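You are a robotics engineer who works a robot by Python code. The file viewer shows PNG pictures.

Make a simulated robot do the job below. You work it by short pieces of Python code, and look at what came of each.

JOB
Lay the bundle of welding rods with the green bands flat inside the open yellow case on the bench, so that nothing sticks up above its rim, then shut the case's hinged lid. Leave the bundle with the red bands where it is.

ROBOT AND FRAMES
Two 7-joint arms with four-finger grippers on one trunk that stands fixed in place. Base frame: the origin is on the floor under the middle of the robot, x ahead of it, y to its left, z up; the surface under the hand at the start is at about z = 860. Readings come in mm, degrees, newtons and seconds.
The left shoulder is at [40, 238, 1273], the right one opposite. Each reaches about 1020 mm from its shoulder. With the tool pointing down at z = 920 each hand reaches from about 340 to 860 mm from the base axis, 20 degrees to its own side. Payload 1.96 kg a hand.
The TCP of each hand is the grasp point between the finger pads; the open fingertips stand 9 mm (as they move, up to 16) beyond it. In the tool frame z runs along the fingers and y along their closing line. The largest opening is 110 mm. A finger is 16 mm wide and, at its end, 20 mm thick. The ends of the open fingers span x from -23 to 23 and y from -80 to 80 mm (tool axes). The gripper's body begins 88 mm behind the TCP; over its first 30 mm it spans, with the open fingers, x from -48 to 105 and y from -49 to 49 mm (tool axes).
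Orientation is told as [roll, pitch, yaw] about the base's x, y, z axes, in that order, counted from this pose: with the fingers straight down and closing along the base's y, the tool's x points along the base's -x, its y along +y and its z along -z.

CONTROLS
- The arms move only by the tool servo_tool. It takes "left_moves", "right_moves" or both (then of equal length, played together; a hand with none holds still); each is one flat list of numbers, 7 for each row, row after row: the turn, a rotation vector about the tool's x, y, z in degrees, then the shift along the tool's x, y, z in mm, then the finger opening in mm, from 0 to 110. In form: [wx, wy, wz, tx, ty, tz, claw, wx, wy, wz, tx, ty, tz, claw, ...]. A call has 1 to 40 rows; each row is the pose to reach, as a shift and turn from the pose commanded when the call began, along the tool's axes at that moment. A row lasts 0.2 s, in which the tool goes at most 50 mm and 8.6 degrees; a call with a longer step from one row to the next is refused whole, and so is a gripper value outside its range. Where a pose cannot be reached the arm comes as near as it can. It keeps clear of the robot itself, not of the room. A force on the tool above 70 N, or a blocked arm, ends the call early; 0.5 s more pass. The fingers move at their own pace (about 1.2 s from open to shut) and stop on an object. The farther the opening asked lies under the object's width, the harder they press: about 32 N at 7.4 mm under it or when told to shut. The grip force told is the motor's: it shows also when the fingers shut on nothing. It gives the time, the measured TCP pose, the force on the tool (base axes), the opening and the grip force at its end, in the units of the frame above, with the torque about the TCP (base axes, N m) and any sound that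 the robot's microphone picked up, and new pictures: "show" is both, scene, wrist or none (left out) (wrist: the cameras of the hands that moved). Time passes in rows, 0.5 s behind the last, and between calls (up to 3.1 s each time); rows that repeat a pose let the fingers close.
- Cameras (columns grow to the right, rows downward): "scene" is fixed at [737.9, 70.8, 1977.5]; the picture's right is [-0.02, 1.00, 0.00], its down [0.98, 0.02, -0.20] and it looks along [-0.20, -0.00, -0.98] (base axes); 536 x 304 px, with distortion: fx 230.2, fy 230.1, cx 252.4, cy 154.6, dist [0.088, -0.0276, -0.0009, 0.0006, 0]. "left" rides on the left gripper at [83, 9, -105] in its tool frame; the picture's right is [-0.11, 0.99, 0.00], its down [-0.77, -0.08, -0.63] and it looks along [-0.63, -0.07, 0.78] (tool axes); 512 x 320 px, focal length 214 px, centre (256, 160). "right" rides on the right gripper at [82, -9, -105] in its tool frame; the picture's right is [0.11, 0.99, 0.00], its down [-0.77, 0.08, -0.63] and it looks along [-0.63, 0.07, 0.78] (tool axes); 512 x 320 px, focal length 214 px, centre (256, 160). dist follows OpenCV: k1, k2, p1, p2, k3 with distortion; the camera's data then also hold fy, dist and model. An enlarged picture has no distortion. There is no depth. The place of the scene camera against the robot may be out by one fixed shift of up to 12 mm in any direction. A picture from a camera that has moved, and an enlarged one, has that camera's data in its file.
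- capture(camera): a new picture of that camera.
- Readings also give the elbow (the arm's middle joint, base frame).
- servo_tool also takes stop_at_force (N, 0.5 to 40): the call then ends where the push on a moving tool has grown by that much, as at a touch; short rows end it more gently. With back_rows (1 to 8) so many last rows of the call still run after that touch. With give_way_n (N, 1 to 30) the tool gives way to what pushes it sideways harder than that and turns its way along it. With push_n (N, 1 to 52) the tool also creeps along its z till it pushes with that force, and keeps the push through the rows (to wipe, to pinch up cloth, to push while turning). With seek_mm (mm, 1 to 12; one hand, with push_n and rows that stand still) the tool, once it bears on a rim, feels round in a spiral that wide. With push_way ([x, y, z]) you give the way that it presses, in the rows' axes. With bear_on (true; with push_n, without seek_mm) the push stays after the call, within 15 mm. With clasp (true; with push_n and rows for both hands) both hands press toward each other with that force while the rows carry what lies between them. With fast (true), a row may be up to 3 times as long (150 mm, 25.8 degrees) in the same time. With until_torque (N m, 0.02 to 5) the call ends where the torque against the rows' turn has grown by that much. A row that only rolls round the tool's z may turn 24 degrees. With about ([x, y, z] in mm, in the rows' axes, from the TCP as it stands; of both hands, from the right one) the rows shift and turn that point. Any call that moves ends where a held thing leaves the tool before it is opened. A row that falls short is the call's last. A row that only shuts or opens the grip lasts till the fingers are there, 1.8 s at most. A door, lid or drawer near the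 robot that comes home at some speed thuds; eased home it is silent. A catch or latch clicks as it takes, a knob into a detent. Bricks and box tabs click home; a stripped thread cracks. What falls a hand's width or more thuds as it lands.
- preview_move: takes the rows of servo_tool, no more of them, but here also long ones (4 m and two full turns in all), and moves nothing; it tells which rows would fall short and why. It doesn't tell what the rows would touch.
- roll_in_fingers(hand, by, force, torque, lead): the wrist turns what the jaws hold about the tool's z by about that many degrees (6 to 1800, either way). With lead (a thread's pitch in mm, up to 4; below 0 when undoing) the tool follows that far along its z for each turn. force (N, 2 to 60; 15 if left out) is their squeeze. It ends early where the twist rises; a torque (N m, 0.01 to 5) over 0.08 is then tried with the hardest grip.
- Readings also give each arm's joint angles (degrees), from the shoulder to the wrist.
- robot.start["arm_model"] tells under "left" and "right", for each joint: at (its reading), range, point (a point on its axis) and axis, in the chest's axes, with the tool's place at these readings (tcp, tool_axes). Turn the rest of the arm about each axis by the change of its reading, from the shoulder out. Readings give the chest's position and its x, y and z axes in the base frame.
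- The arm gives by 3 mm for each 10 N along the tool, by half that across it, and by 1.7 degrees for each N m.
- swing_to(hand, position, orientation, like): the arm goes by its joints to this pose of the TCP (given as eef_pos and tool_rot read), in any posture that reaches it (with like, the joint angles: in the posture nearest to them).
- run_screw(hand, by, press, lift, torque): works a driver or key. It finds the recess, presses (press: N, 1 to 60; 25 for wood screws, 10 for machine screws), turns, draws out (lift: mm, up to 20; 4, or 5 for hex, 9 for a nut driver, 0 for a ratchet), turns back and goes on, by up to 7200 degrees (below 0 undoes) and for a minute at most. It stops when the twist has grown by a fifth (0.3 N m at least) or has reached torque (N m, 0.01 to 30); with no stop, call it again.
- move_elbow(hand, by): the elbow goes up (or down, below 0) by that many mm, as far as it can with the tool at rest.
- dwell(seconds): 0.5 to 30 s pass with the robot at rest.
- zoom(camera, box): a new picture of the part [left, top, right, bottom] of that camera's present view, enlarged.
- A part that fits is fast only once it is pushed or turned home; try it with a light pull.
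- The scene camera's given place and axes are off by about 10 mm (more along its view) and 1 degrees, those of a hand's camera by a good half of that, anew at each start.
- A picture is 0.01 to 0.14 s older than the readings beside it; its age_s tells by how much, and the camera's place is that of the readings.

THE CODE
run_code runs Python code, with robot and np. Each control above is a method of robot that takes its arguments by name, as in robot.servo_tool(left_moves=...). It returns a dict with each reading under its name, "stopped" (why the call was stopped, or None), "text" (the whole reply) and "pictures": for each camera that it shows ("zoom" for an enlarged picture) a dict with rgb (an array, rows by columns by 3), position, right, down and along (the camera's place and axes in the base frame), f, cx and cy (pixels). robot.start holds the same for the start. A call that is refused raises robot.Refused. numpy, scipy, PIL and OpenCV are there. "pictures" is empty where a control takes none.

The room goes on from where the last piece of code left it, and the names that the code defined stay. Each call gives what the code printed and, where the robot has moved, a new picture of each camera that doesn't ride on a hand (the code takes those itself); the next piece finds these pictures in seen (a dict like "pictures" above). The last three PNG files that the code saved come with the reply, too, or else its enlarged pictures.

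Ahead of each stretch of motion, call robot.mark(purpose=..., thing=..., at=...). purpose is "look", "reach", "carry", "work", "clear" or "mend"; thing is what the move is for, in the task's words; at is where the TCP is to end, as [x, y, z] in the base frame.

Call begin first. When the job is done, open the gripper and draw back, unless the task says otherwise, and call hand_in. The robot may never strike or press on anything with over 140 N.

Request:
begin()

```text
The code runs in /workdir/runs/start0.
time: 0.0
left_eef_pos: [386.4, 224.0, 1295.9]
left_tool_rot: [-0.1, 0.0, 5.2]
left_wrist_force: [0.3, 0.1, -0.2]
left_ft_torque: [-0.02, -0.02, 0.01]
left_width: 109.5
left_gripper_force: 0.0
left_joint angles: [118.9, 48.6, -80.9, 125.4, -101.9, 128.6, -138.6]
left_elbow: [315.5, 546.9, 1431.3]
right_eef_pos: [429.1, -123.0, 1295.8]
right_tool_rot: [0.2, 0.0, 4.9]
right_wrist_force: [1.1, 0.0, -0.5]
right_ft_torque: [-0.01, 0.0, 0.01]
right_width: 110.0
right_gripper_force: 0.1
right_joint angles: [110.6, 32.8, -74.1, 116.6, -110.3, 132.9, -143.8]
right_elbow: [402.2, -451.1, 1419.2]
chest position: [-0.4, 1.2, 1273.6]
chest axes: [[1.0, 0.0, 0.0], [0.0, 1.0, 0.0], [0.0, 0.0, 1.0]]
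at 0 s; pictures: scene
```

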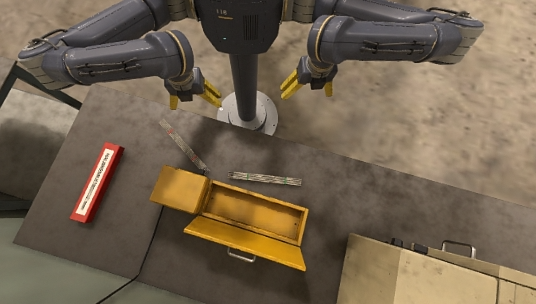

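```python
from PIL import Image
print(robot.start.keys())
print(robot.start['arm_model'])
def save(p,name,s=1):
    im=Image.fromarray(np.asarray(p['rgb']).astype(np.uint8))
    if s!=1: im=im.resize((im.width*s,im.height*s),Image.LANCZOS)
    im.save(name)
z1=robot.zoom(camera='scene',box=[140,105,330,285])['pictures']['zoom']
print({k:v for k,v in z1.items() if k!='rgb'}, z1['rgb'].shape)
save(z1,'z1.png')
l0=robot.capture(camera='left')['pictures']['left']
r0=robot.capture(camera='right')['pictures']['right']
print({k:v for k,v in l0.items() if k!='rgb'})
print({k:v for k,v in r0.items() if k!='rgb'})
save(l0,'l0.png',2);save(r0,'r0.png',2)
```

```text
dict_keys(['stopped', 'text', 'time', 'left_eef_pos', 'left_tool_rot', 'left_wrist_force', 'left_ft_torque', 'left_width', 'left_gripper_force', 'left_joint angles', 'left_elbow', 'right_eef_pos', 'right_tool_rot', 'right_wrist_force', 'right_ft_torque', 'right_width', 'right_gripper_force', 'right_joint angles', 'right_elbow', 'chest position', 'chest axes', 'pictures', 'arm_model'])
{'left': {'at': [118.93, 48.61, -80.91, 125.41, -101.88, 128.63, -138.63], 'range': [[-66.0, 170.0], [-23.0, 147.0], [-147.0, 147.0], [2.0, 144.0], [-164.0, 164.0], [-164.0, 164.0], [-172.0, 172.0]], 'point': [[40.0, 161.1, 0.0], [40.0, 238.3, 0.0], [116.8, 337.9, 42.5], [315.0, 548.7, 158.0], [355.9, 450.1, 200.2], [386.5, 224.3, 251.5], [386.4, 224.2, 196.5]], 'axis': [[0.0, -1.0, 0.0], [-0.4838, 0.0, 0.8752], [-0.5787, -0.7502, -0.3199], [0.5814, -0.1044, -0.8069], [-0.1308, 0.9668, -0.2194], [0.5114, 0.6997, 0.4989], [0.0005, 0.0015, 1.0]], 'slides': [False, False, False, False, False, False, False], 'tcp': [386.4, 224.0, 23.6], 'tool_axes': [[-0.9959, -0.0904, 0.0006], [-0.0904, 0.9959, -0.0015], [-0.0005, -0.0015, -1.0]]}, 'right':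 {'at': [110.59, 32.77, -74.07, 116.59, -110.34, 132.9, -143.78], 'range': [[-66.0, 170.0], [-23.0, 147.0], [-147.0, 147.0], [2.0, 144.0], [-164.0, 164.0], [-164.0, 164.0], [-172.0, 172.0]], 'point': [[40.0, -161.1, 0.0], [40.0, -238.3, 0.0], [144.5, -310.2, 39.3], [401.3, -451.1, 145.4], [430.0, -349.0, 189.4], [429.3, -123.5, 250.4], [429.3, -123.5, 195.4]], 'axis': [[0.0, -1.0, 0.0], [0.3517, 0.0, -0.9361], [0.7872, -0.5412, 0.2957], [-0.4773, -0.2309, 0.8479], [-0.003, 0.9653, 0.2611], [-0.5713, 0.6514, -0.4992], [-0.0006, 0.001, -1.0]], 'slides': [False, False, False, False, False, False, False], 'tcp': [429.2, -123.3, 22.5], 'tool_axes': [[-0.9961, -0.0879, 0.0005], [-0.0879, 0.9961, 0.001], [-0.0006, 0.001, -1.0]]}}
{'position': array([ 737.9,   70.8, 1977.5]), 'right': array([-0.0163,  0.9999,  0.    ]), 'down': array([ 0.9794,  0.016 , -0.2015]), 'along': array([-0.2014, -0.0033, -0.9795]), 'f': 398.7, 'cx': 297.0, 'cy': 85.4, 'age_s': 0.081} (306, 536, 3)
{'position': array([ 304.4,  225. , 1401.7]), 'right': array([ 0.016 ,  0.9999, -0.0032]), 'down': array([ 0.777 , -0.0104,  0.6294]), 'along': array([ 0.6293, -0.0126, -0.7771]), 'f': 213.8, 'cx': 256.0, 'cy': 160.0, 'age_s': 0.034}
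{'position': array([ 348.5, -140.7, 1400.6]), 'right': array([-0.192 ,  0.9814,  0.0015]), 'down': array([0.7636, 0.1484, 0.6285]), 'along': array([ 0.6166,  0.1218, -0.7778]), 'f': 213.8, 'cx': 256.0, 'cy': 160.0, 'age_s': 0.043}
at 0 s; pictures: z1.png, l0.png, r0.png
```

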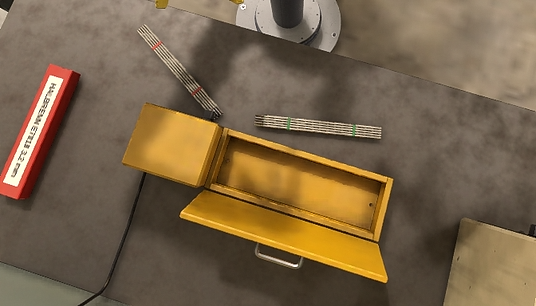

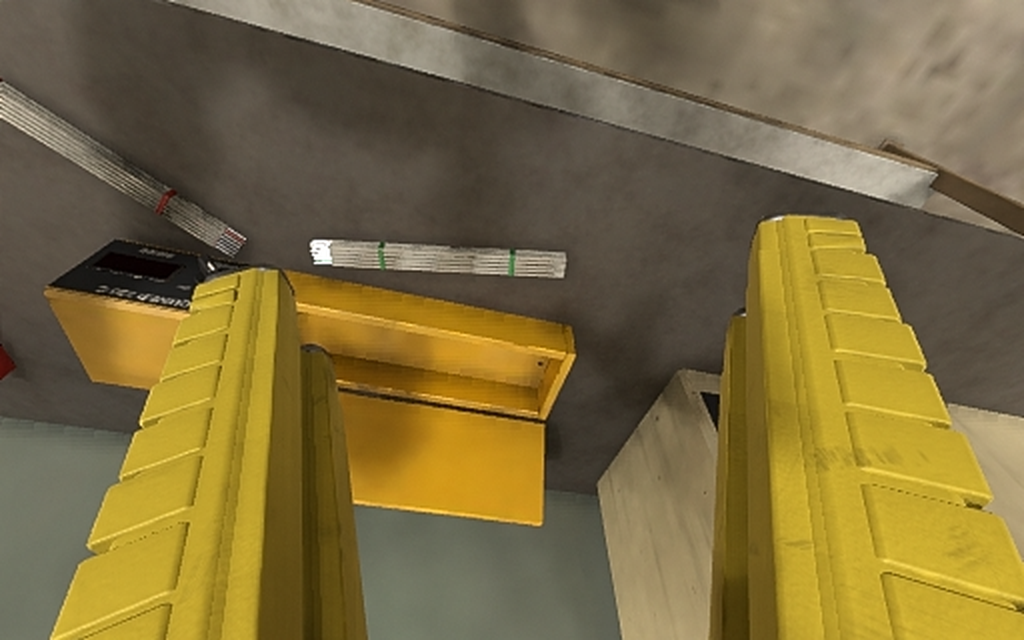

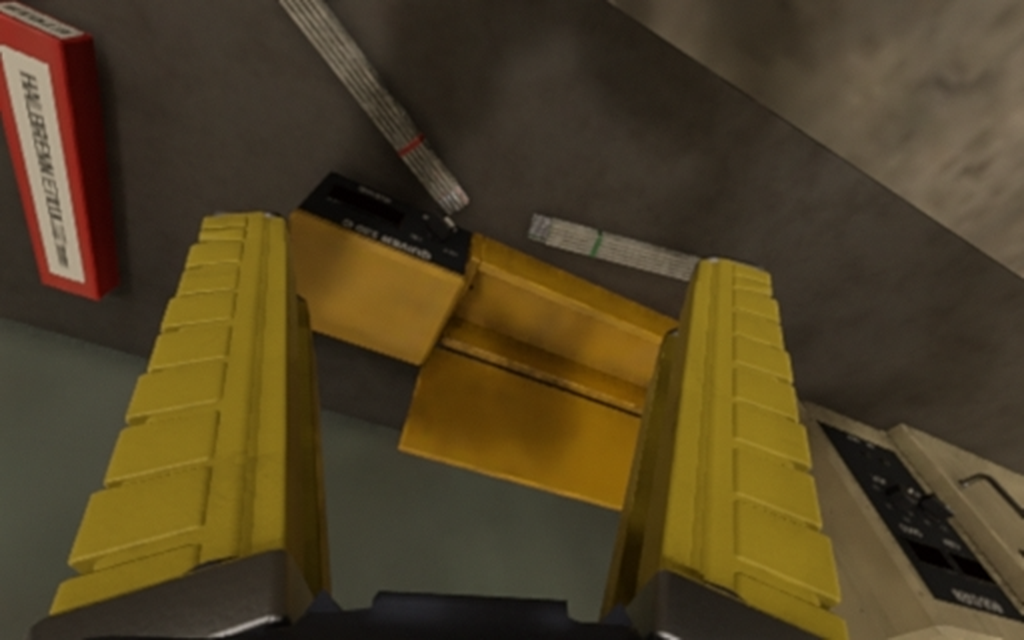

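```python
Z={}
def zm(name,cam,box,s=2):
    p=robot.zoom(camera=cam,box=box)['pictures']['zoom']
    Z[name]=p; save(p,name+'.png',s)
    print(name,p['rgb'].shape,{k:v for k,v in p.items() if k in('f','cx','cy')})
    return p
zm('s1','scene',[215,160,315,217])
zm('s2','scene',[170,170,270,250])
zm('s3','scene',[220,195,320,280])
```

```text
s1 (306, 536, 3) {'f': 1240.3, 'cx': 201.0, 'cy': -28.7}
s2 (306, 536, 3) {'f': 893.3, 'cx': 392.0, 'cy': -59.4}
s3 (306, 536, 3) {'f': 851.5, 'cx': 203.8, 'cy': -148.1}
at 0 s; pictures: s1.png, s2.png, s3.png
```

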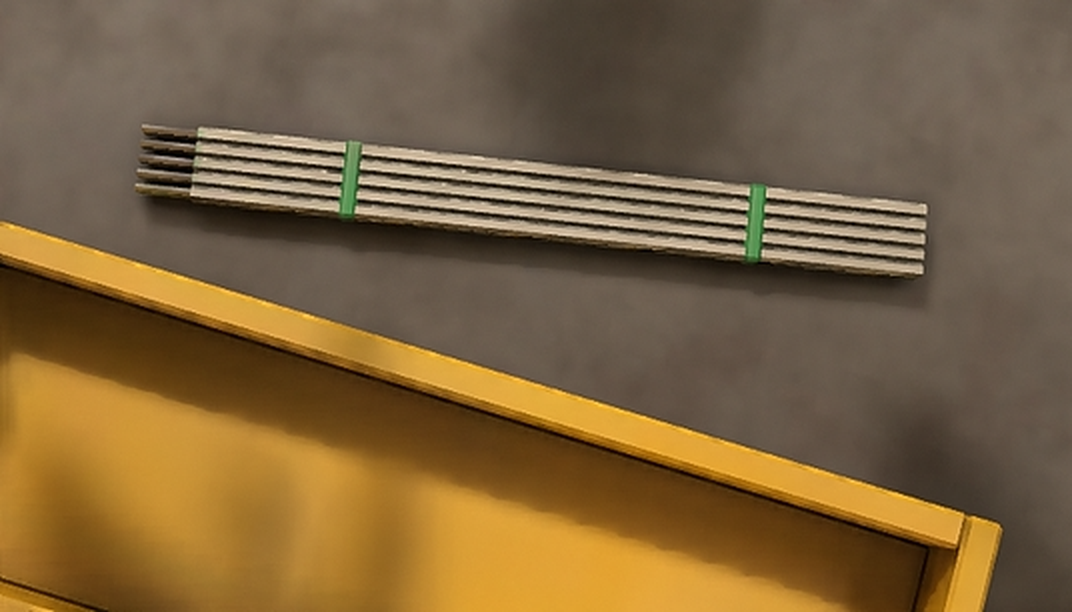

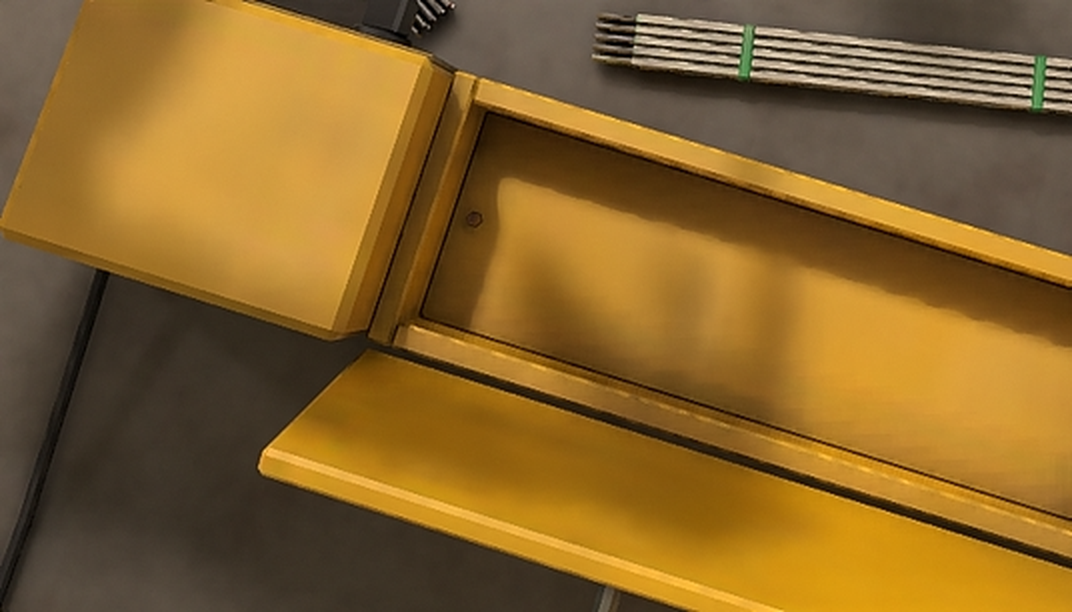

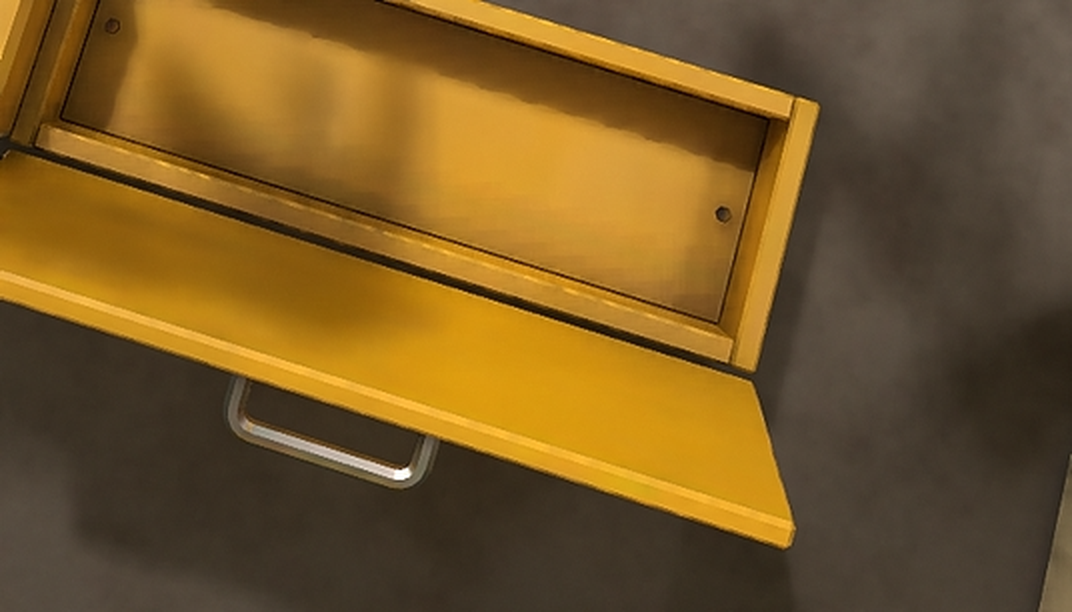

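```python
zm('l1','left',[145,105,305,205])
zm('l2','left',[150,160,326,270])
zm('r1','right',[180,95,350,260])
```

```text
l1 (320, 512, 3) {'f': 684.0, 'cx': 355.2, 'cy': 176.0}
l2 (320, 512, 3) {'f': 621.9, 'cx': 308.4, 'cy': 0.0}
r1 (320, 512, 3) {'f': 414.6, 'cx': 238.5, 'cy': 126.1}
at 0 s; pictures: l1.png, l2.png, r1.png
```

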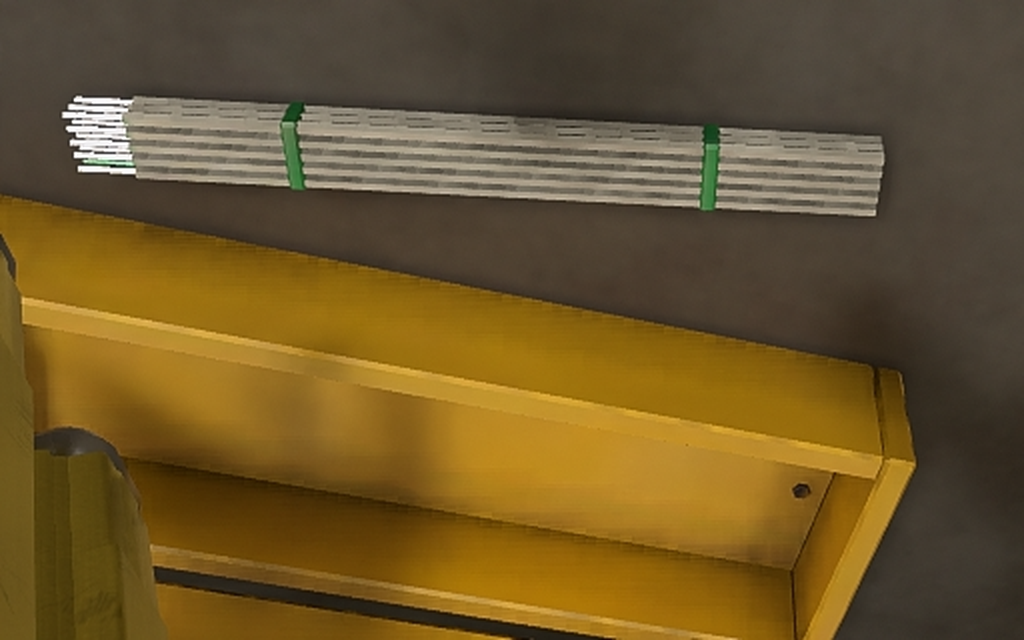

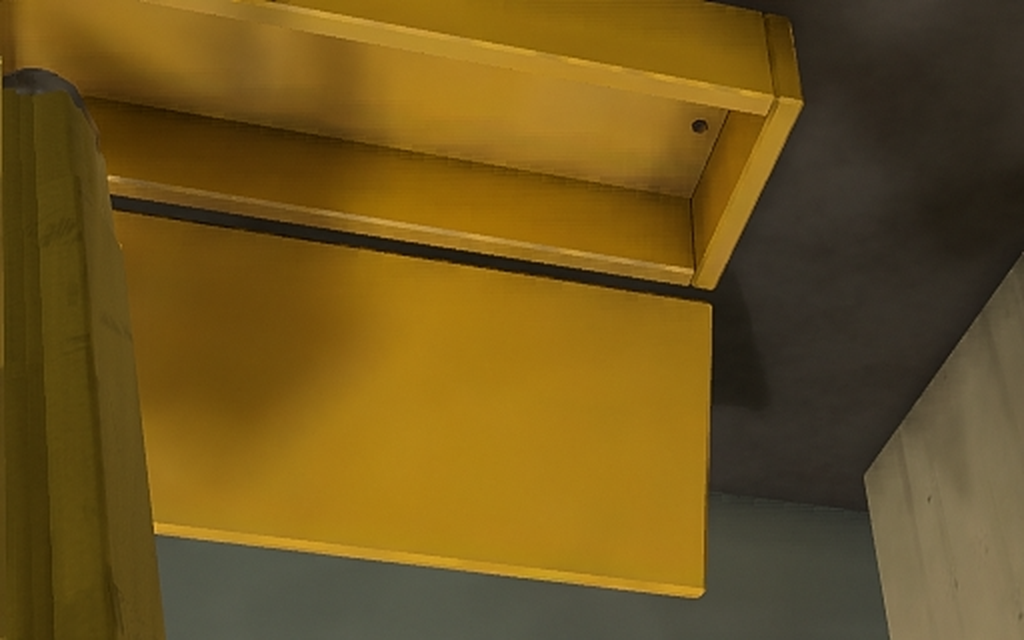

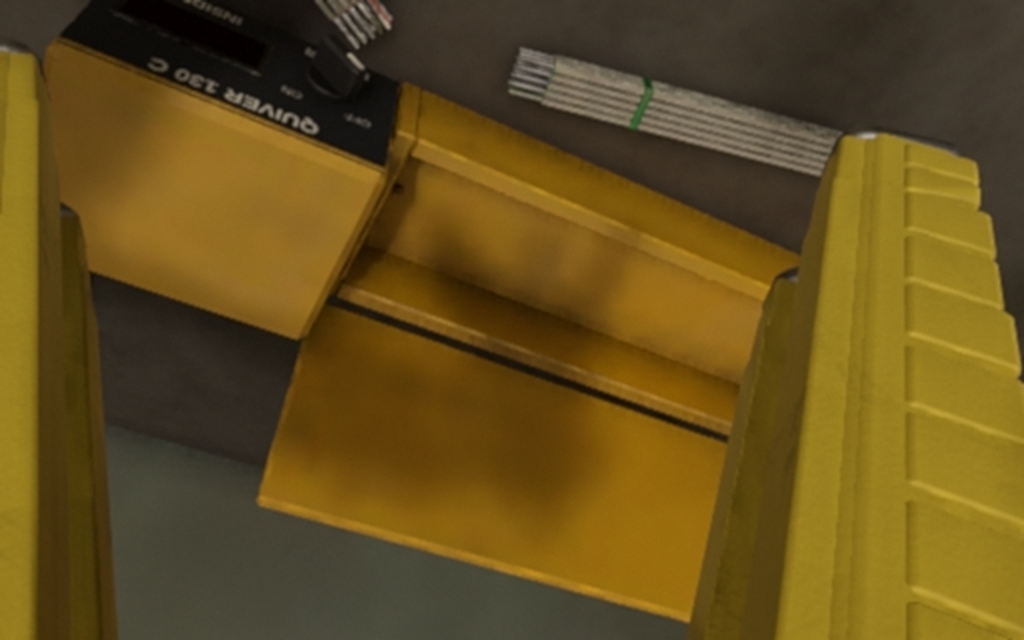

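```python
np.set_printoptions(precision=1,suppress=True,linewidth=150)
def ray(n,U,V,s=2):
    p=Z[n] if isinstance(n,str) else n
    d=np.array(p['along'])+np.array(p['right'])*(U/s-p['cx'])/p['f']+np.array(p['down'])*(V/s-p['cy'])/p['f']
    return np.array(p['position'],float),d/np.linalg.norm(d)
def tri(*obs):
    A=np.zeros((3,3));b=np.zeros(3);R=[ray(*o) for o in obs]
    for o,d in R:
        M=np.eye(3)-np.outer(d,d);A+=M;b+=M@o
    x=np.linalg.solve(A,b)
    return x,np.array([np.linalg.norm(np.cross(x-o,d)) for o,d in R])
def onz(n,U,V,z):
    o,d=ray(n,U,V);return o+d*(z-o[2])/d[2]
def proj(n,X,s=2):
    p=Z[n] if isinstance(n,str) else n
    v=np.array(X)-p['position'];w=v@p['along']
    return np.array([(p['cx']+p['f']*(v@p['right'])/w)*s,(p['cy']+p['f']*(v@p['down'])/w)*s])
P={
'band1 near top':[('s1',354,143),('l1',289,122),('r1',648,93)],
'band1 far top':[('s1',347,217),('l1',298,188),('r1',633,128)],
'band2 near top':[('s1',759,186),('l1',711,143)],
'band2 far top':[('s1',753,261),('l1',708,209)],
'end near top':[('s1',927,204),('l1',884,153)],
'end far top':[('s1',923,275),('l1',876,215)],
'tip far top':[('s1',136,188),('l1',78,169),('r1',510,91)],
'case near-left top':[('s3',820,103),('l2',803,102)],
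'case far-left top':[('s3',755,372),('l2',712,289)],
'screw left':[('s3',723,214),('l2',699,126)],
'floor far-left':[('s3',720,323),('l2',692,199)],
'lid low left':[('s3',753,381),('l2',712,305)],
'lid top left':[('s3',794,525),('l2',704,591)],
'lid top right':[('s2',263,452),('r1',259,499)],
'lid low right':[('s2',368,350),('r1',329,305)],
'near right inner top':[('s2',473,102),('r1',412,156)],
'far right inner top':[('s2',400,325),('r1',343,285)],
'ctrl top far left':[('s2',333,331),('r1',299,335)],
'ctrl top near left':[('s2',415,52),('r1',375,181)],
}
for k,v in P.items(): print(k,*tri(*v))
print(tri(*P['band1 near top'][1:]),tri(*P['band1 far top'][1:]))
print(onz('l1',903,372,860),onz('l1',880,137,860))
```

```text
band1 near top [602.1  38.2 870.6] [8.9 5.  4.3]
band1 far top [634.3  36.  870.5] [8.7 5.7 4. ]
band2 near top [617.4 223.5 868.8] [5.1 5.1]
band2 far top [651.1 220.9 870.3] [4.4 4.4]
end near top [624.7 300.2 866.1] [3.8 3.8]
end far top [656.5 297.7 868.1] [3.2 3.2]
tip far top [621.7 -59.2 872.5] [9.8 6.3 4.7]
case near-left top [762.6 317.2 924. ] [2.5 2.5]
case far-left top [915.9 273.8 926.6] [2.5 2.5]
screw left [832.2 266.6 871.4] [2.7 2.7]
floor far-left [897.  263.7 871.1] [2.5 2.5]
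lid low left [919.5 272.1 935.3] [1.2 1.2]
lid top left [ 958.2  260.5 1089.2] [1.1 1.1]
lid top right [ 839.1 -185.8 1074.4] [5.7 5.7]
lid low right [ 798.8 -167.4  924.8] [1.7 1.7]
near right inner top [ 657.2 -120.   914. ] [5.2 5.2]
far right inner top [ 785.8 -155.9  912.5] [5. 5.]
ctrl top far left [ 786.8 -180.1  971.6] [5.1 5.1]
ctrl top near left [ 635.1 -141.7  983.1] [5.1 5.1]
(array([601.6,  33.3, 871.7]), array([0.4, 0.4])) (array([631.7,  31.4, 874.2]), array([1.5, 1.5]))
[757.7 315.3 860. ] [619.1 294.8 860. ]
at 0 s; pictures: none, as the robot has not moved
```

```python
zm('g1','scene',[265,52,355,103])
zm('g2','scene',[150,62,240,113])
zm('g3','scene',[205,88,295,139])
```

```text
g1 (306, 536, 3) {'f': 1399.3, 'cx': -75.1, 'cy': 613.3}
g2 (306, 536, 3) {'f': 1395.3, 'cx': 609.9, 'cy': 553.5}
g3 (306, 536, 3) {'f': 1375.9, 'cx': 282.1, 'cy': 397.0}
at 0 s; pictures: g1.png, g2.png, g3.png
```

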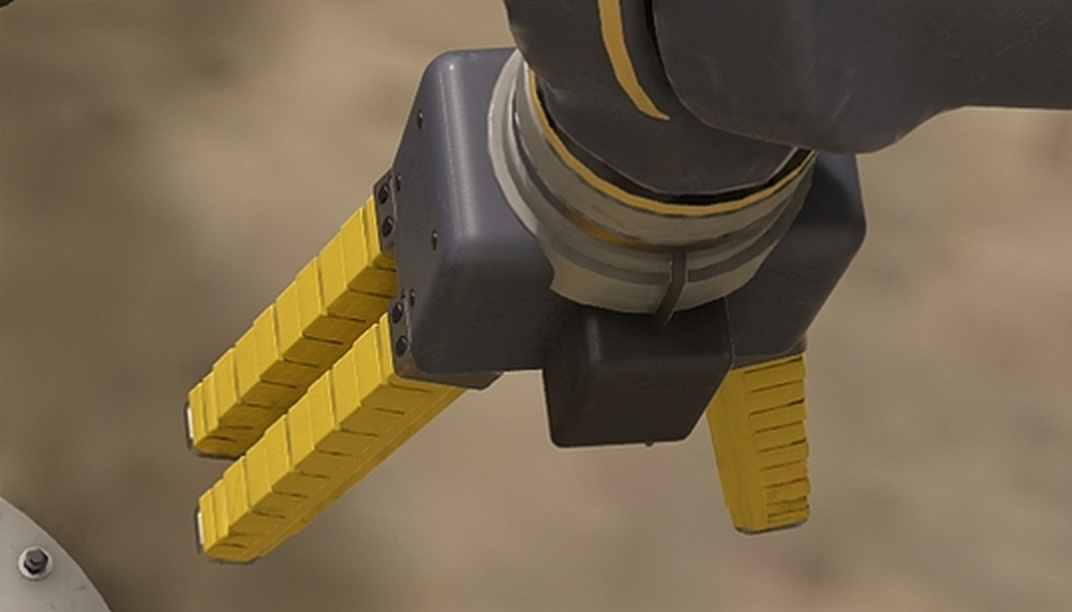

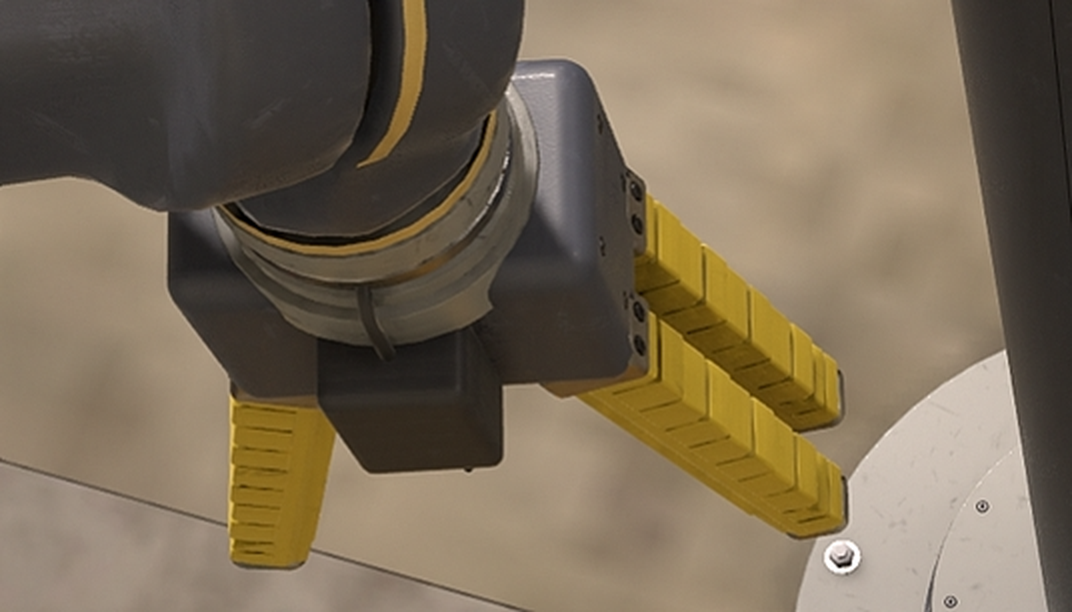

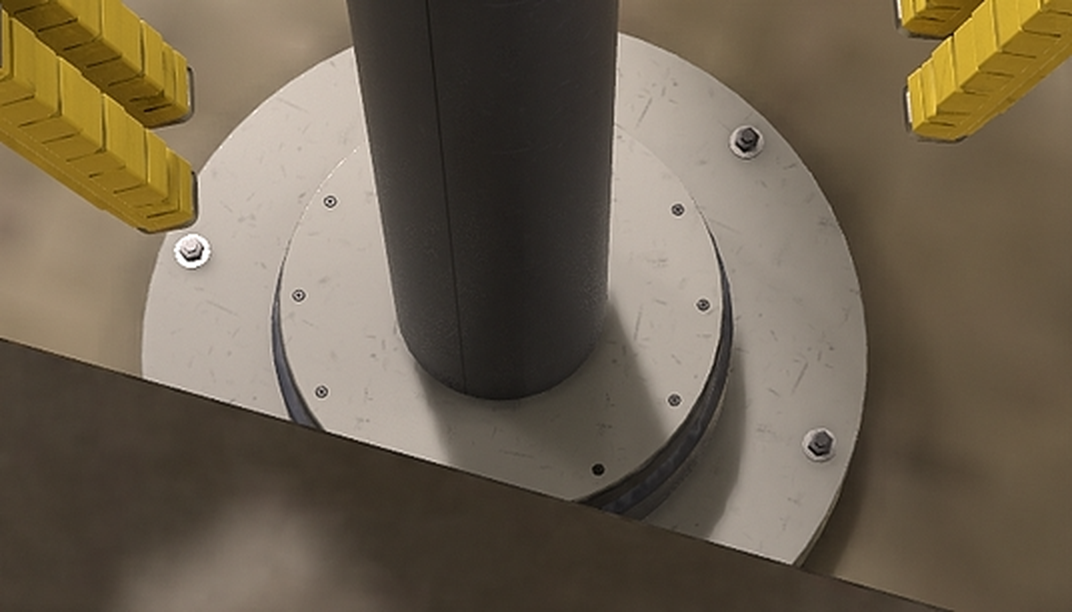

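```python
from scipy.spatial.transform import Rotation as Rot, Slerp
from scipy.optimize import least_squares
R0=np.diag([-1.,1,-1])
def rpy2R(r): return Rot.from_euler('xyz',r,degrees=True).as_matrix()@R0
def R2rpy(R): return Rot.from_matrix(R@R0.T).as_euler('xyz',degrees=True)
S=robot.start
for h,g in (('left','g1'),('right','g2')):
    R=rpy2R(S[h+'_tool_rot']);p=np.array(S[h+'_eef_pos'])
    for x in(-23,7):
        for y in(-78,-55,55,78):
            print(h,x,y,proj(g,p+R@np.array([x,y,9.])))
print(proj('g3',[0,0,0]),proj('g3',[0,0,20]),proj('g3',[0,0,100]))
AM=S['arm_model'];CH=np.array(S['chest position'])
def fk(h,q,full=False):
    m=AM[h];T=np.eye(4);pts=[]
    for i in range(7):
        a=np.array(m['axis'][i]);a/=np.linalg.norm(a);pt=np.array(m['point'][i])
        pts.append(T[:3,:3]@pt+T[:3,3]+CH)
        R=Rot.from_rotvec(a*np.radians(q[i]-m['at'][i])).as_matrix()
        A=np.eye(4);A[:3,:3]=R;A[:3,3]=pt-R@pt;T=T@A
    p=T[:3,:3]@np.array(m['tcp'])+T[:3,3]+CH;R=T[:3,:3]@np.array(m['tool_axes']).T
    return (p,R,pts) if full else (p,R)
for h in AM:
    for e in (2,10,20,30,40):
        q=list(AM[h]['at']);q[3]=e;pts=fk(h,q,True)[2];print(h,e,np.linalg.norm(pts[5]-pts[1]))
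```

```text
left -23 -78 [162.7 567.3]
left -23 -55 [249.1 561.3]
left -23 55 [661.3 532.9]
left -23 78 [747.3 527. ]
left 7 -78 [151.8 462.8]
left 7 -55 [237.6 456.9]
left 7 55 [646.5 429. ]
left 7 78 [731.7 423.2]
right -23 -78 [212.4 580.2]
right -23 -55 [300.  574.4]
right -23 55 [717.9 546.6]
right -23 78 [805.1 540.9]
right 7 -78 [212.8 473.9]
right 7 -55 [299.6 468.2]
right 7 55 [714.2 440.9]
right 7 78 [800.7 435.2]
[486.7 364.7] [485.9 355.3] [482.9 315.7]
left 2 787.0837844515978
left 10 788.8685017613352
left 20 785.780220680931
left 30 776.8069230966619
left 40 762.0202574290096
right 2 787.1742483971911
right 10 788.9564389481407
right 20 785.8643369300592
right 30 776.8865100626866
right 40 762.0946402002742
at 0 s; pictures: none, as the robot has not moved
```

```python
camof=lambda n:{'s':0,'g':0,'l':1,'r':2}[n[0]]
def corr(n,c):
    p=dict(Z[n]);k=camof(n);B=np.array([p['right'],p['down'],p['along']]).T
    B2=B@Rot.from_rotvec(np.radians(c[6*k+3:6*k+6])).as_matrix()
    p['position']=p['position']+B@c[6*k:6*k+3];p['right'],p['down'],p['along']=B2.T
    return p
known=[('g1',(503,546),np.array(S['left_eef_pos'])+rpy2R(S['left_tool_rot'])@[-23,0,9],6),
('g2',(541,552),np.array(S['right_eef_pos'])+rpy2R(S['right_tool_rot'])@[-23,0,9],6),
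('g3',(504,353),np.array([0,0,20.]),np.array([3,15]))]
def BA(P,level):
    K=list(P)
    def res(x):
        c=x[:18];X=x[18:].reshape(-1,3);C={n:corr(n,c) for n in Z}
        r=[c/np.array([9,9,12,.7,.7,.7]+[3.5,3.5,4.5,.4,.4,.4]*2)]
        for i,k in enumerate(K):
            for n,U,V in P[k]: r.append((proj(C[n],X[i])-[U,V])/2.5)
        for n,uv,Xk,s in known: r.append((proj(C[n],Xk)-uv)/s)
        for g in level:
            zz=np.array([X[K.index(k)][2] for k in g]);r.append((zz-zz.mean())/1.)
        return np.concatenate(r)
    x0=np.r_[np.zeros(18),np.concatenate([tri(*P[k])[0] for k in K])]
    s=least_squares(res,x0,loss='soft_l1')
    print('cost',s.cost,np.round(s.x[:18].reshape(3,6),2))
    return s.x[:18],dict(zip(K,s.x[18:].reshape(-1,3)))
level=[['band1 near top','band1 far top','band2 near top','band2 far top'],['end near top','end far top','tip far top'],['lid top left','lid top right'],['lid low left','lid low right'],['case near-left top','case far-left top','near right inner top','far right inner top']]
cc,X=BA(P,level)
for k in X: print(k,X[k])
print(np.linalg.norm(X['tip far top']-X['end far top']))
```

```text
cost 10.037153420802907 [[-8.1  0.1  5.2  0.  -0.1 -0.4]
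 [-0.9 -1.  18.3  0.  -0.   0.3]
 [ 1.6  1.4  0.6 -0.2  0.1 -0.1]]
band1 near top [602.5  37.7 871.6]
band1 far top [634.9  35.3 871.6]
band2 near top [616.7 217.9 871.4]
band2 far top [650.2 215.5 871.5]
end near top [623.2 292.7 871. ]
end far top [654.8 290.6 871.1]
tip far top [623.8 -59.1 871. ]
case near-left top [760.2 310.4 922.2]
case far-left top [913.3 268.3 921.9]
screw left [829.7 261.  869.1]
floor far-left [894.5 258.3 867.4]
lid low left [916.8 266.6 930.7]
lid top left [ 956.9  255.5 1079.9]
lid top right [ 837.8 -185.4 1079.9]
lid low right [ 798.2 -169.9  930.9]
near right inner top [ 656.9 -121.7  922.1]
far right inner top [ 784.2 -156.2  921.9]
ctrl top far left [ 785.9 -180.4  978.2]
ctrl top near left [ 635.3 -143.2  989.9]
351.0782594745033
at 0 s; pictures: none, as the robot has not moved
```

```python
CMD={h:(np.array(S[h+'_eef_pos'],float),rpy2R(S[h+'_tool_rot'])) for h in('left','right')}
def rows(h,poses,base=None):
    p0,Ra=base or CMD[h];out=[]
    for p,R,w in poses:
        out+=list(np.degrees(Rot.from_matrix(Ra.T@R).as_rotvec()))+list(Ra.T@(np.array(p)-p0))+[w]
    return [float(v) for v in out]
for h in('left','right'):
  for yaw in(85.3,-94.7):
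    ps=[([625,118,1000],rpy2R([0,0,yaw]),60),([625,118,872],rpy2R([0,0,yaw]),60),([625,118,980],rpy2R([0,0,yaw]),60),([772,72,980],rpy2R([0,0,yaw-10.5]),60),([772,72,885],rpy2R([0,0,yaw-10.5]),60)]
    try:
        r=robot.preview_move(**{h+'_moves':rows(h,ps)});print(h,yaw,r)
    except Exception as e: print(e)
```

```text
left 85.3 {'stopped': None, 'text': 'every row is in reach', 'every row is in reach': '', 'pictures': {}}
left -94.7 {'stopped': None, 'text': 'left hand would fall short: row 1, 2, 3, 4, 5 (row 1: joint 7 at its end (1 is at the shoulder); short by 229.0 mm and 58.0 degrees; another posture of the arm reaches the last pose)', 'left hand would fall short': 'row 1, 2, 3, 4, 5 (row 1: joint 7 at its end (1 is at the shoulder); short by 229.0 mm and 58.0 degrees; another posture of the arm reaches the last pose)', 'pictures': {}}
right 85.3 {'stopped': None, 'text': 'right hand would fall short: row 1, 2, 3, 4, 5 (row 1: joint 7 at its end (1 is at the shoulder); short by 212.0 mm and 40.0 degrees; no clear posture reaches the last pose from here; it does with the tool turned by [15.0, -26.0, 0.0] degrees about the base axes)', 'right hand would fall short': 'row 1, 2, 3, 4, 5 (row 1: joint 7 at its end (1 is at the shoulder); short by 212.0 mm and 40.0 degrees; no clear posture reaches the last pose from here; it does with the tool turned by [15.0, -26.0, 0.0] degrees about the base axes)', 'pictures': {}}
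right -94.7 {'stopped': None, 'text': 'right hand would fall short: row 4, 5 (row 4: the arm is stretched; short by 13.0 mm and 1.0 degrees; no clear posture reaches the last pose from here; it does with the tool turned by [15.0, -26.0, 0.0] degrees about the base axes)', 'right hand would fall short': 'row 4, 5 (row 4: the arm is stretched; short by 13.0 mm and 1.0 degrees; no clear posture reaches the last pose from here; it does with the tool turned by [15.0, -26.0, 0.0] degrees about the base axes)', 'pictures': {}}
at 0 s; pictures: scene
```

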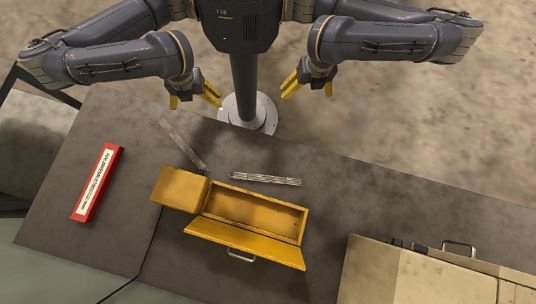

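```python
from scipy.ndimage import gaussian_filter1d
WID={'left':110.,'right':110.}
def path(h,wps,v=40,w=7,smooth=0.0,n=None,ramp=0.25):
    # wps: list of (pos,R,width); rounded corners, eased ends
    K=[(CMD[h][0],CMD[h][1],WID[h])]+[(np.array(p,float),R,wd) for p,R,wd in wps]
    t=[0]
    for a,b in zip(K[:-1],K[1:]):
        t.append(t[-1]+max(np.linalg.norm(b[0]-a[0])/v,np.degrees(Rot.from_matrix(a[1].T@b[1]).magnitude())/w,1e-3))
    t=np.array(t);T=t[-1];tt=np.linspace(0,T,801)
    Pp=np.array([np.interp(tt,t,[k[0][i] for k in K]) for i in range(3)]).T
    if smooth>0:
        ext=np.vstack([2*Pp[0]-Pp[:0:-1],Pp,2*Pp[-1]-Pp[-2::-1]])
        Pp=gaussian_filter1d(ext,smooth/T*800,axis=0)[800:1601]
    sl=Slerp(t,Rot.from_matrix([k[1] for k in K]))
    N=n or int(np.ceil(T/(1-ramp)))
    u=np.linspace(0,1,2001);vel=np.minimum(1,np.minimum(u,1-u)/max(ramp,1e-6));s=np.cumsum(vel);s/=s[-1]
    out=[]
    for i in range(1,N+1):
        ti=min(T,np.interp(i/N,u,s)*T)
        out.append((np.array([np.interp(ti,tt,Pp[:,j]) for j in range(3)]),sl(ti).as_matrix(),float(np.interp(ti,t,[k[2] for k in K]))))
    return out
def go(h,poses,**kw):
    r=robot.servo_tool(**{h+'_moves':rows(h,poses)},**kw)
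    if r['stopped']: CMD[h]=(np.array(r[h+'_eef_pos'],float),rpy2R(r[h+'_tool_rot']))
    else: CMD[h]=(np.array(poses[-1][0],float),poses[-1][1])
    WID[h]=poses[-1][2]
    print('\n'.join(l for l in r['text'].split('\n') if not l.startswith(('chest','right' if h=='left' else 'left'))))
    return r
ps=path('left',[([625,118,985],rpy2R([0,0,85.3]),70)],v=42,w=7.8)
print(len(ps),robot.preview_move(left_moves=rows('left',ps))['text'])
robot.mark(purpose='reach',thing='bundle of welding rods with the green bands',at=[625,118,870])
r=go('left',ps,show='wrist')
Z['l3']=r['pictures']['left'];save(Z['l3'],'l3.png',2)
```

```text
14 every row is in reach
time: 3.2
left_eef_pos: [623.2, 119.1, 983.4]
left_tool_rot: [0.2, -0.2, 85.1]
left_wrist_force: [0.6, -0.5, 0.0]
left_ft_torque: [0.0, 0.04, -0.02]
left_width: 70.3
left_gripper_force: 2.5
left_joint angles: [82.2, 27.2, -87.1, 91.5, -132.0, 109.0, -65.7]
left_elbow: [445.1, 412.5, 1221.2]
left joints allow a turn about the tool's z of: [110.0, -260.0]
at 3 s; pictures: scene, l3.png
```

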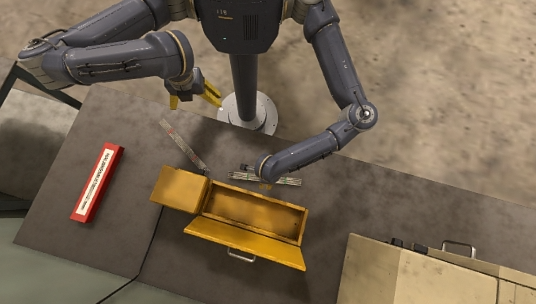

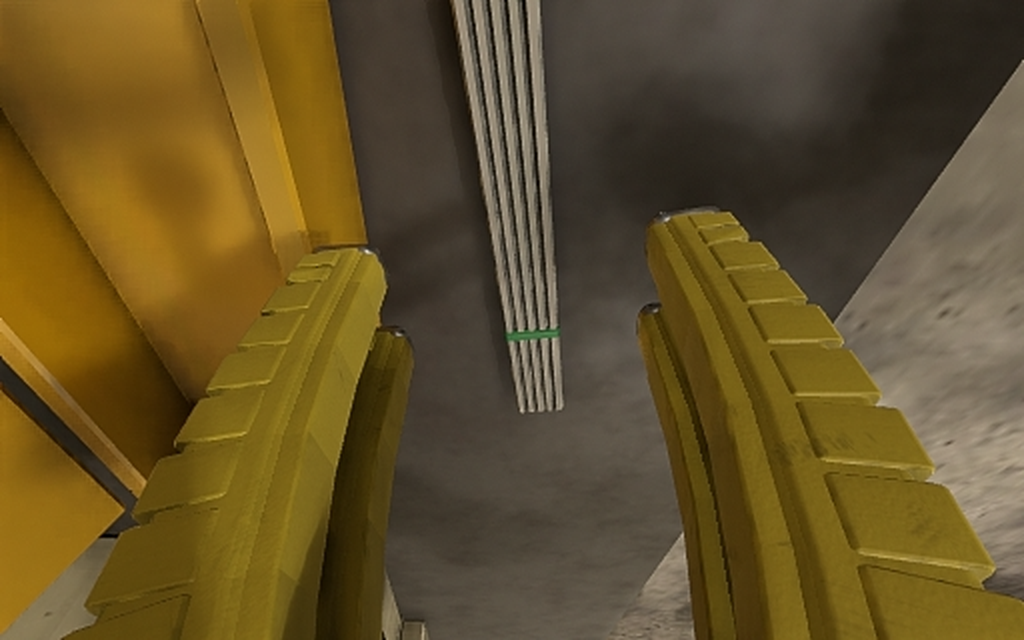

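```python
zm('l4','left',[215,150,327,220])
zm('l5','left',[0,150,200,290])
print({k:v for k,v in Z['l3'].items() if k!='rgb'});print({k:v for k,v in Z['l4'].items() if k!='rgb'})
zm('s4','scene',[220,145,310,196])
```

```text
l4 (320, 512, 3) {'f': 977.2, 'cx': 187.4, 'cy': 45.7}
l5 (320, 512, 3) {'f': 488.6, 'cx': 585.1, 'cy': 22.9}
{'position': array([ 608.3,   35.1, 1089.9]), 'right': array([-1. ,  0.2,  0. ]), 'down': array([0.1, 0.8, 0.6]), 'along': array([ 0.1,  0.6, -0.8]), 'f': 213.8, 'cx': 256.0, 'cy': 160.0, 'age_s': 0.039}
{'position': array([ 608.3,   35.1, 1089.9]), 'right': array([-1. ,  0.2,  0. ]), 'down': array([0.1, 0.8, 0.6]), 'along': array([ 0.1,  0.6, -0.8]), 'f': 977.2, 'cx': 187.4, 'cy': 45.7, 'age_s': 0.039}
s4 (306, 536, 3) {'f': 1377.1, 'cx': 193.4, 'cy': 58.2}
at 3 s; pictures: l4.png, l5.png, s4.png
```

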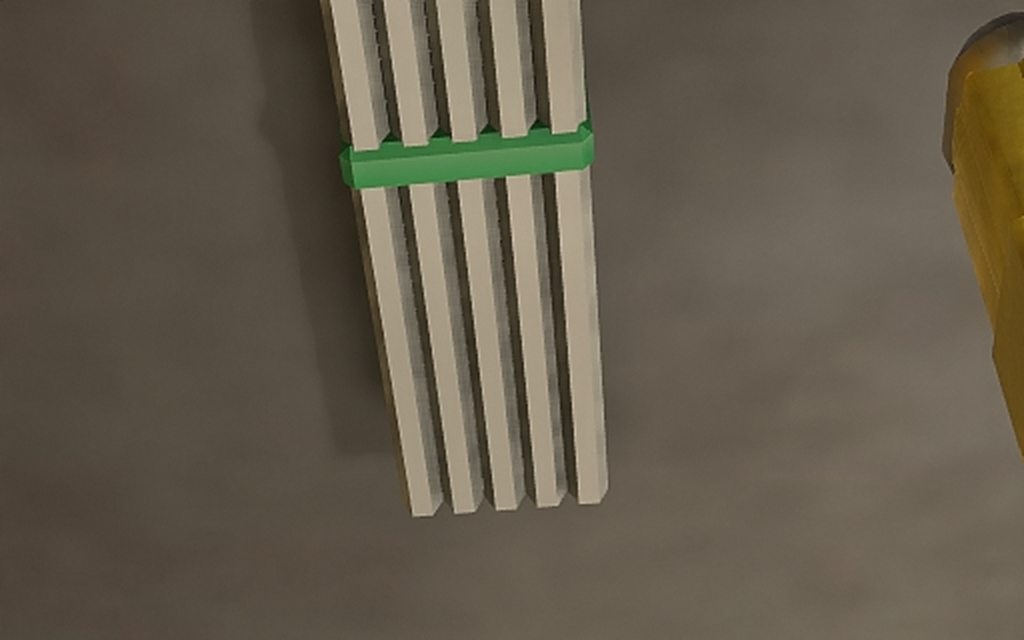

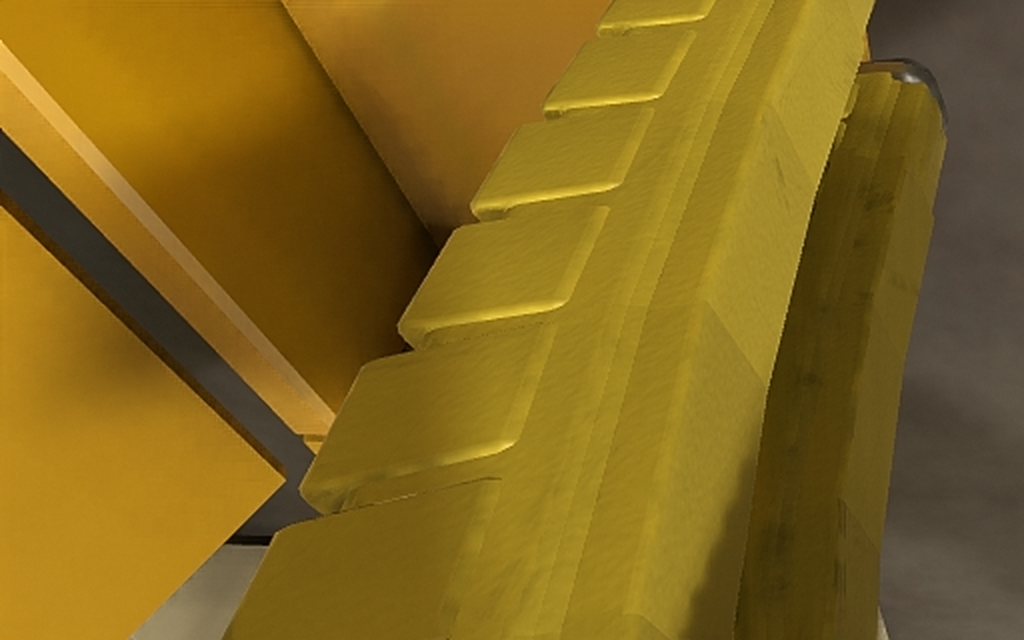

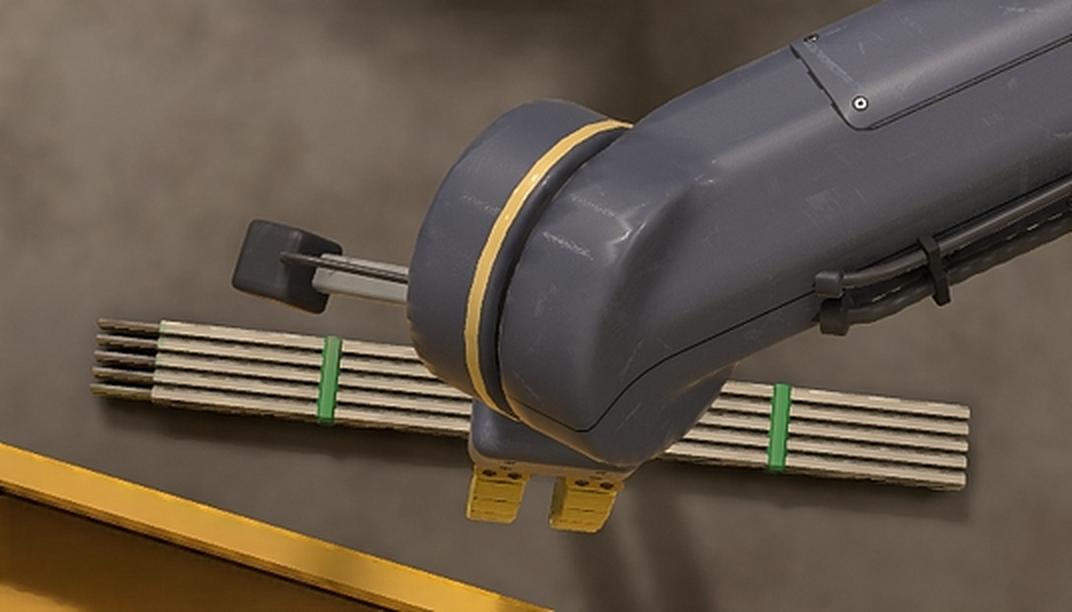

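```python
P['band2 near top'].append(('l4',588,153));P['band2 far top'].append(('l4',350,175))
P['end near top'].append(('l4',603,500));P['end far top'].append(('l4',411,516))
P['lid low left'].append(('l5',285,481))
known.append(('s4',(535,526),np.array(r['left_eef_pos'])+rpy2R(r['left_tool_rot'])@[0,-57,12],np.array([3,10])))
cc,X=BA(P,level)
for k in X: print(k,X[k])
print(np.linalg.norm(X['tip far top']-X['end far top']))
C={n:corr(n,cc) for n in Z}
def foot(n,U,V,top):
    o,d=ray(C[n],U,V);t=((top-o)[:2]@d[:2])/(d[:2]@d[:2]);return o+t*d
print('feet',foot('l1',903,372,X['case near-left top']),foot('l1',881,137,X['end near top']),foot('l1',712,126,X['band2 near top']),foot('l1',296,103,X['band1 near top']))
for k in ('band2 near top','band2 far top','end near top','end far top','lid low left'): print(k,tri(*P[k][1:]))
```

```text
cost 13.57435702422924 [[-8.   1.7  7.4  0.2 -0.1 -0.5]
 [-0.3 -4.1 18.9 -0.4 -0.1  0.1]
 [ 2.5  2.4  0.1 -0.3  0.3 -0.1]]
band1 near top [601.3  38.8 877.9]
band1 far top [633.5  36.4 878. ]
band2 near top [615.3 217.5 878. ]
band2 far top [647.2 215.2 878.1]
end near top [621.9 291.5 876.7]
end far top [652.4 289.5 876.9]
tip far top [622.8 -57.3 876.7]
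case near-left top [757.4 309.4 927.2]
case far-left top [909.7 267.9 927.1]
screw left [826.5 260.3 875.2]
floor far-left [890.7 257.7 874. ]
lid low left [913.6 265.7 935.5]
lid top left [ 953.4  255.5 1083.6]
lid top right [ 835.9 -182.8 1083.6]
lid low right [ 796.2 -167.3  935.7]
near right inner top [ 655.7 -119.6  927.2]
far right inner top [ 782.2 -153.7  927. ]
ctrl top far left [ 784.1 -177.8  982.6]
ctrl top near left [ 634.5 -141.2  994. ]
348.07409798719453
feet [757.2 310.5 861.6] [622.  291.3 861.7] [615.3 217.5 861.7] [601.   38.4 861.5]
band2 near top (array([611.6, 219.4, 879.1]), array([1.6, 1.6]))
band2 far top (array([645.8, 217.3, 879. ]), array([1.4, 1.4]))
end near top (array([618.1, 295.5, 879.5]), array([2.1, 2.1]))
end far top (array([650.4, 293.8, 879.4]), array([1.9, 1.9]))
lid low left (array([921.5, 269.1, 940. ]), array([5.5, 5.5]))
at 3 s; pictures: none, as the robot has not moved
```

```python
OFF=np.array([1.8,-1.1,1.6])
Rg=rpy2R([-0.1,0.2,85.4])
r=go('left',path('left',[(np.array([622.3,120,890])+OFF,Rg,54)],v=30))
r=go('left',[(np.array([622.3,120,z])+OFF,Rg,54) for z in (886,882,879.5,877.5)],stop_at_force=3,show='wrist')
Z['l6']=r['pictures']['left'];save(Z['l6'],'l6.png',2)
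zm('r2','right',[250,85,370,160])
```

```text
time: 4.6
left_eef_pos: [622.8, 120.1, 890.8]
left_tool_rot: [-0.3, 0.1, 85.2]
left_wrist_force: [-0.1, -0.3, -0.1]
left_ft_torque: [-0.01, -0.01, 0.01]
left_width: 55.2
left_gripper_force: 2.9
left_joint angles: [73.5, 26.6, -87.3, 88.3, -136.5, 102.2, -64.5]
left_elbow: [435.4, 408.5, 1157.0]
left joints allow a turn about the tool's z of: [120.0, -250.0]
time: 5.9
left_eef_pos: [623.9, 119.7, 880.9]
left_tool_rot: [-0.3, 0.1, 85.2]
left_wrist_force: [0.8, 0.0, 0.9]
left_ft_torque: [0.01, 0.02, -0.02]
left_width: 55.2
left_gripper_force: 2.4
left_joint angles: [72.6, 26.3, -87.5, 87.6, -136.8, 101.0, -64.3]
left_elbow: [431.2, 408.8, 1152.5]
left joints allow a turn about the tool's z of: [120.0, -250.0]
r2 (320, 512, 3) {'f': 912.1, 'cx': 25.6, 'cy': 320.0}
at 6 s; pictures: scene, l6.png, r2.png
```

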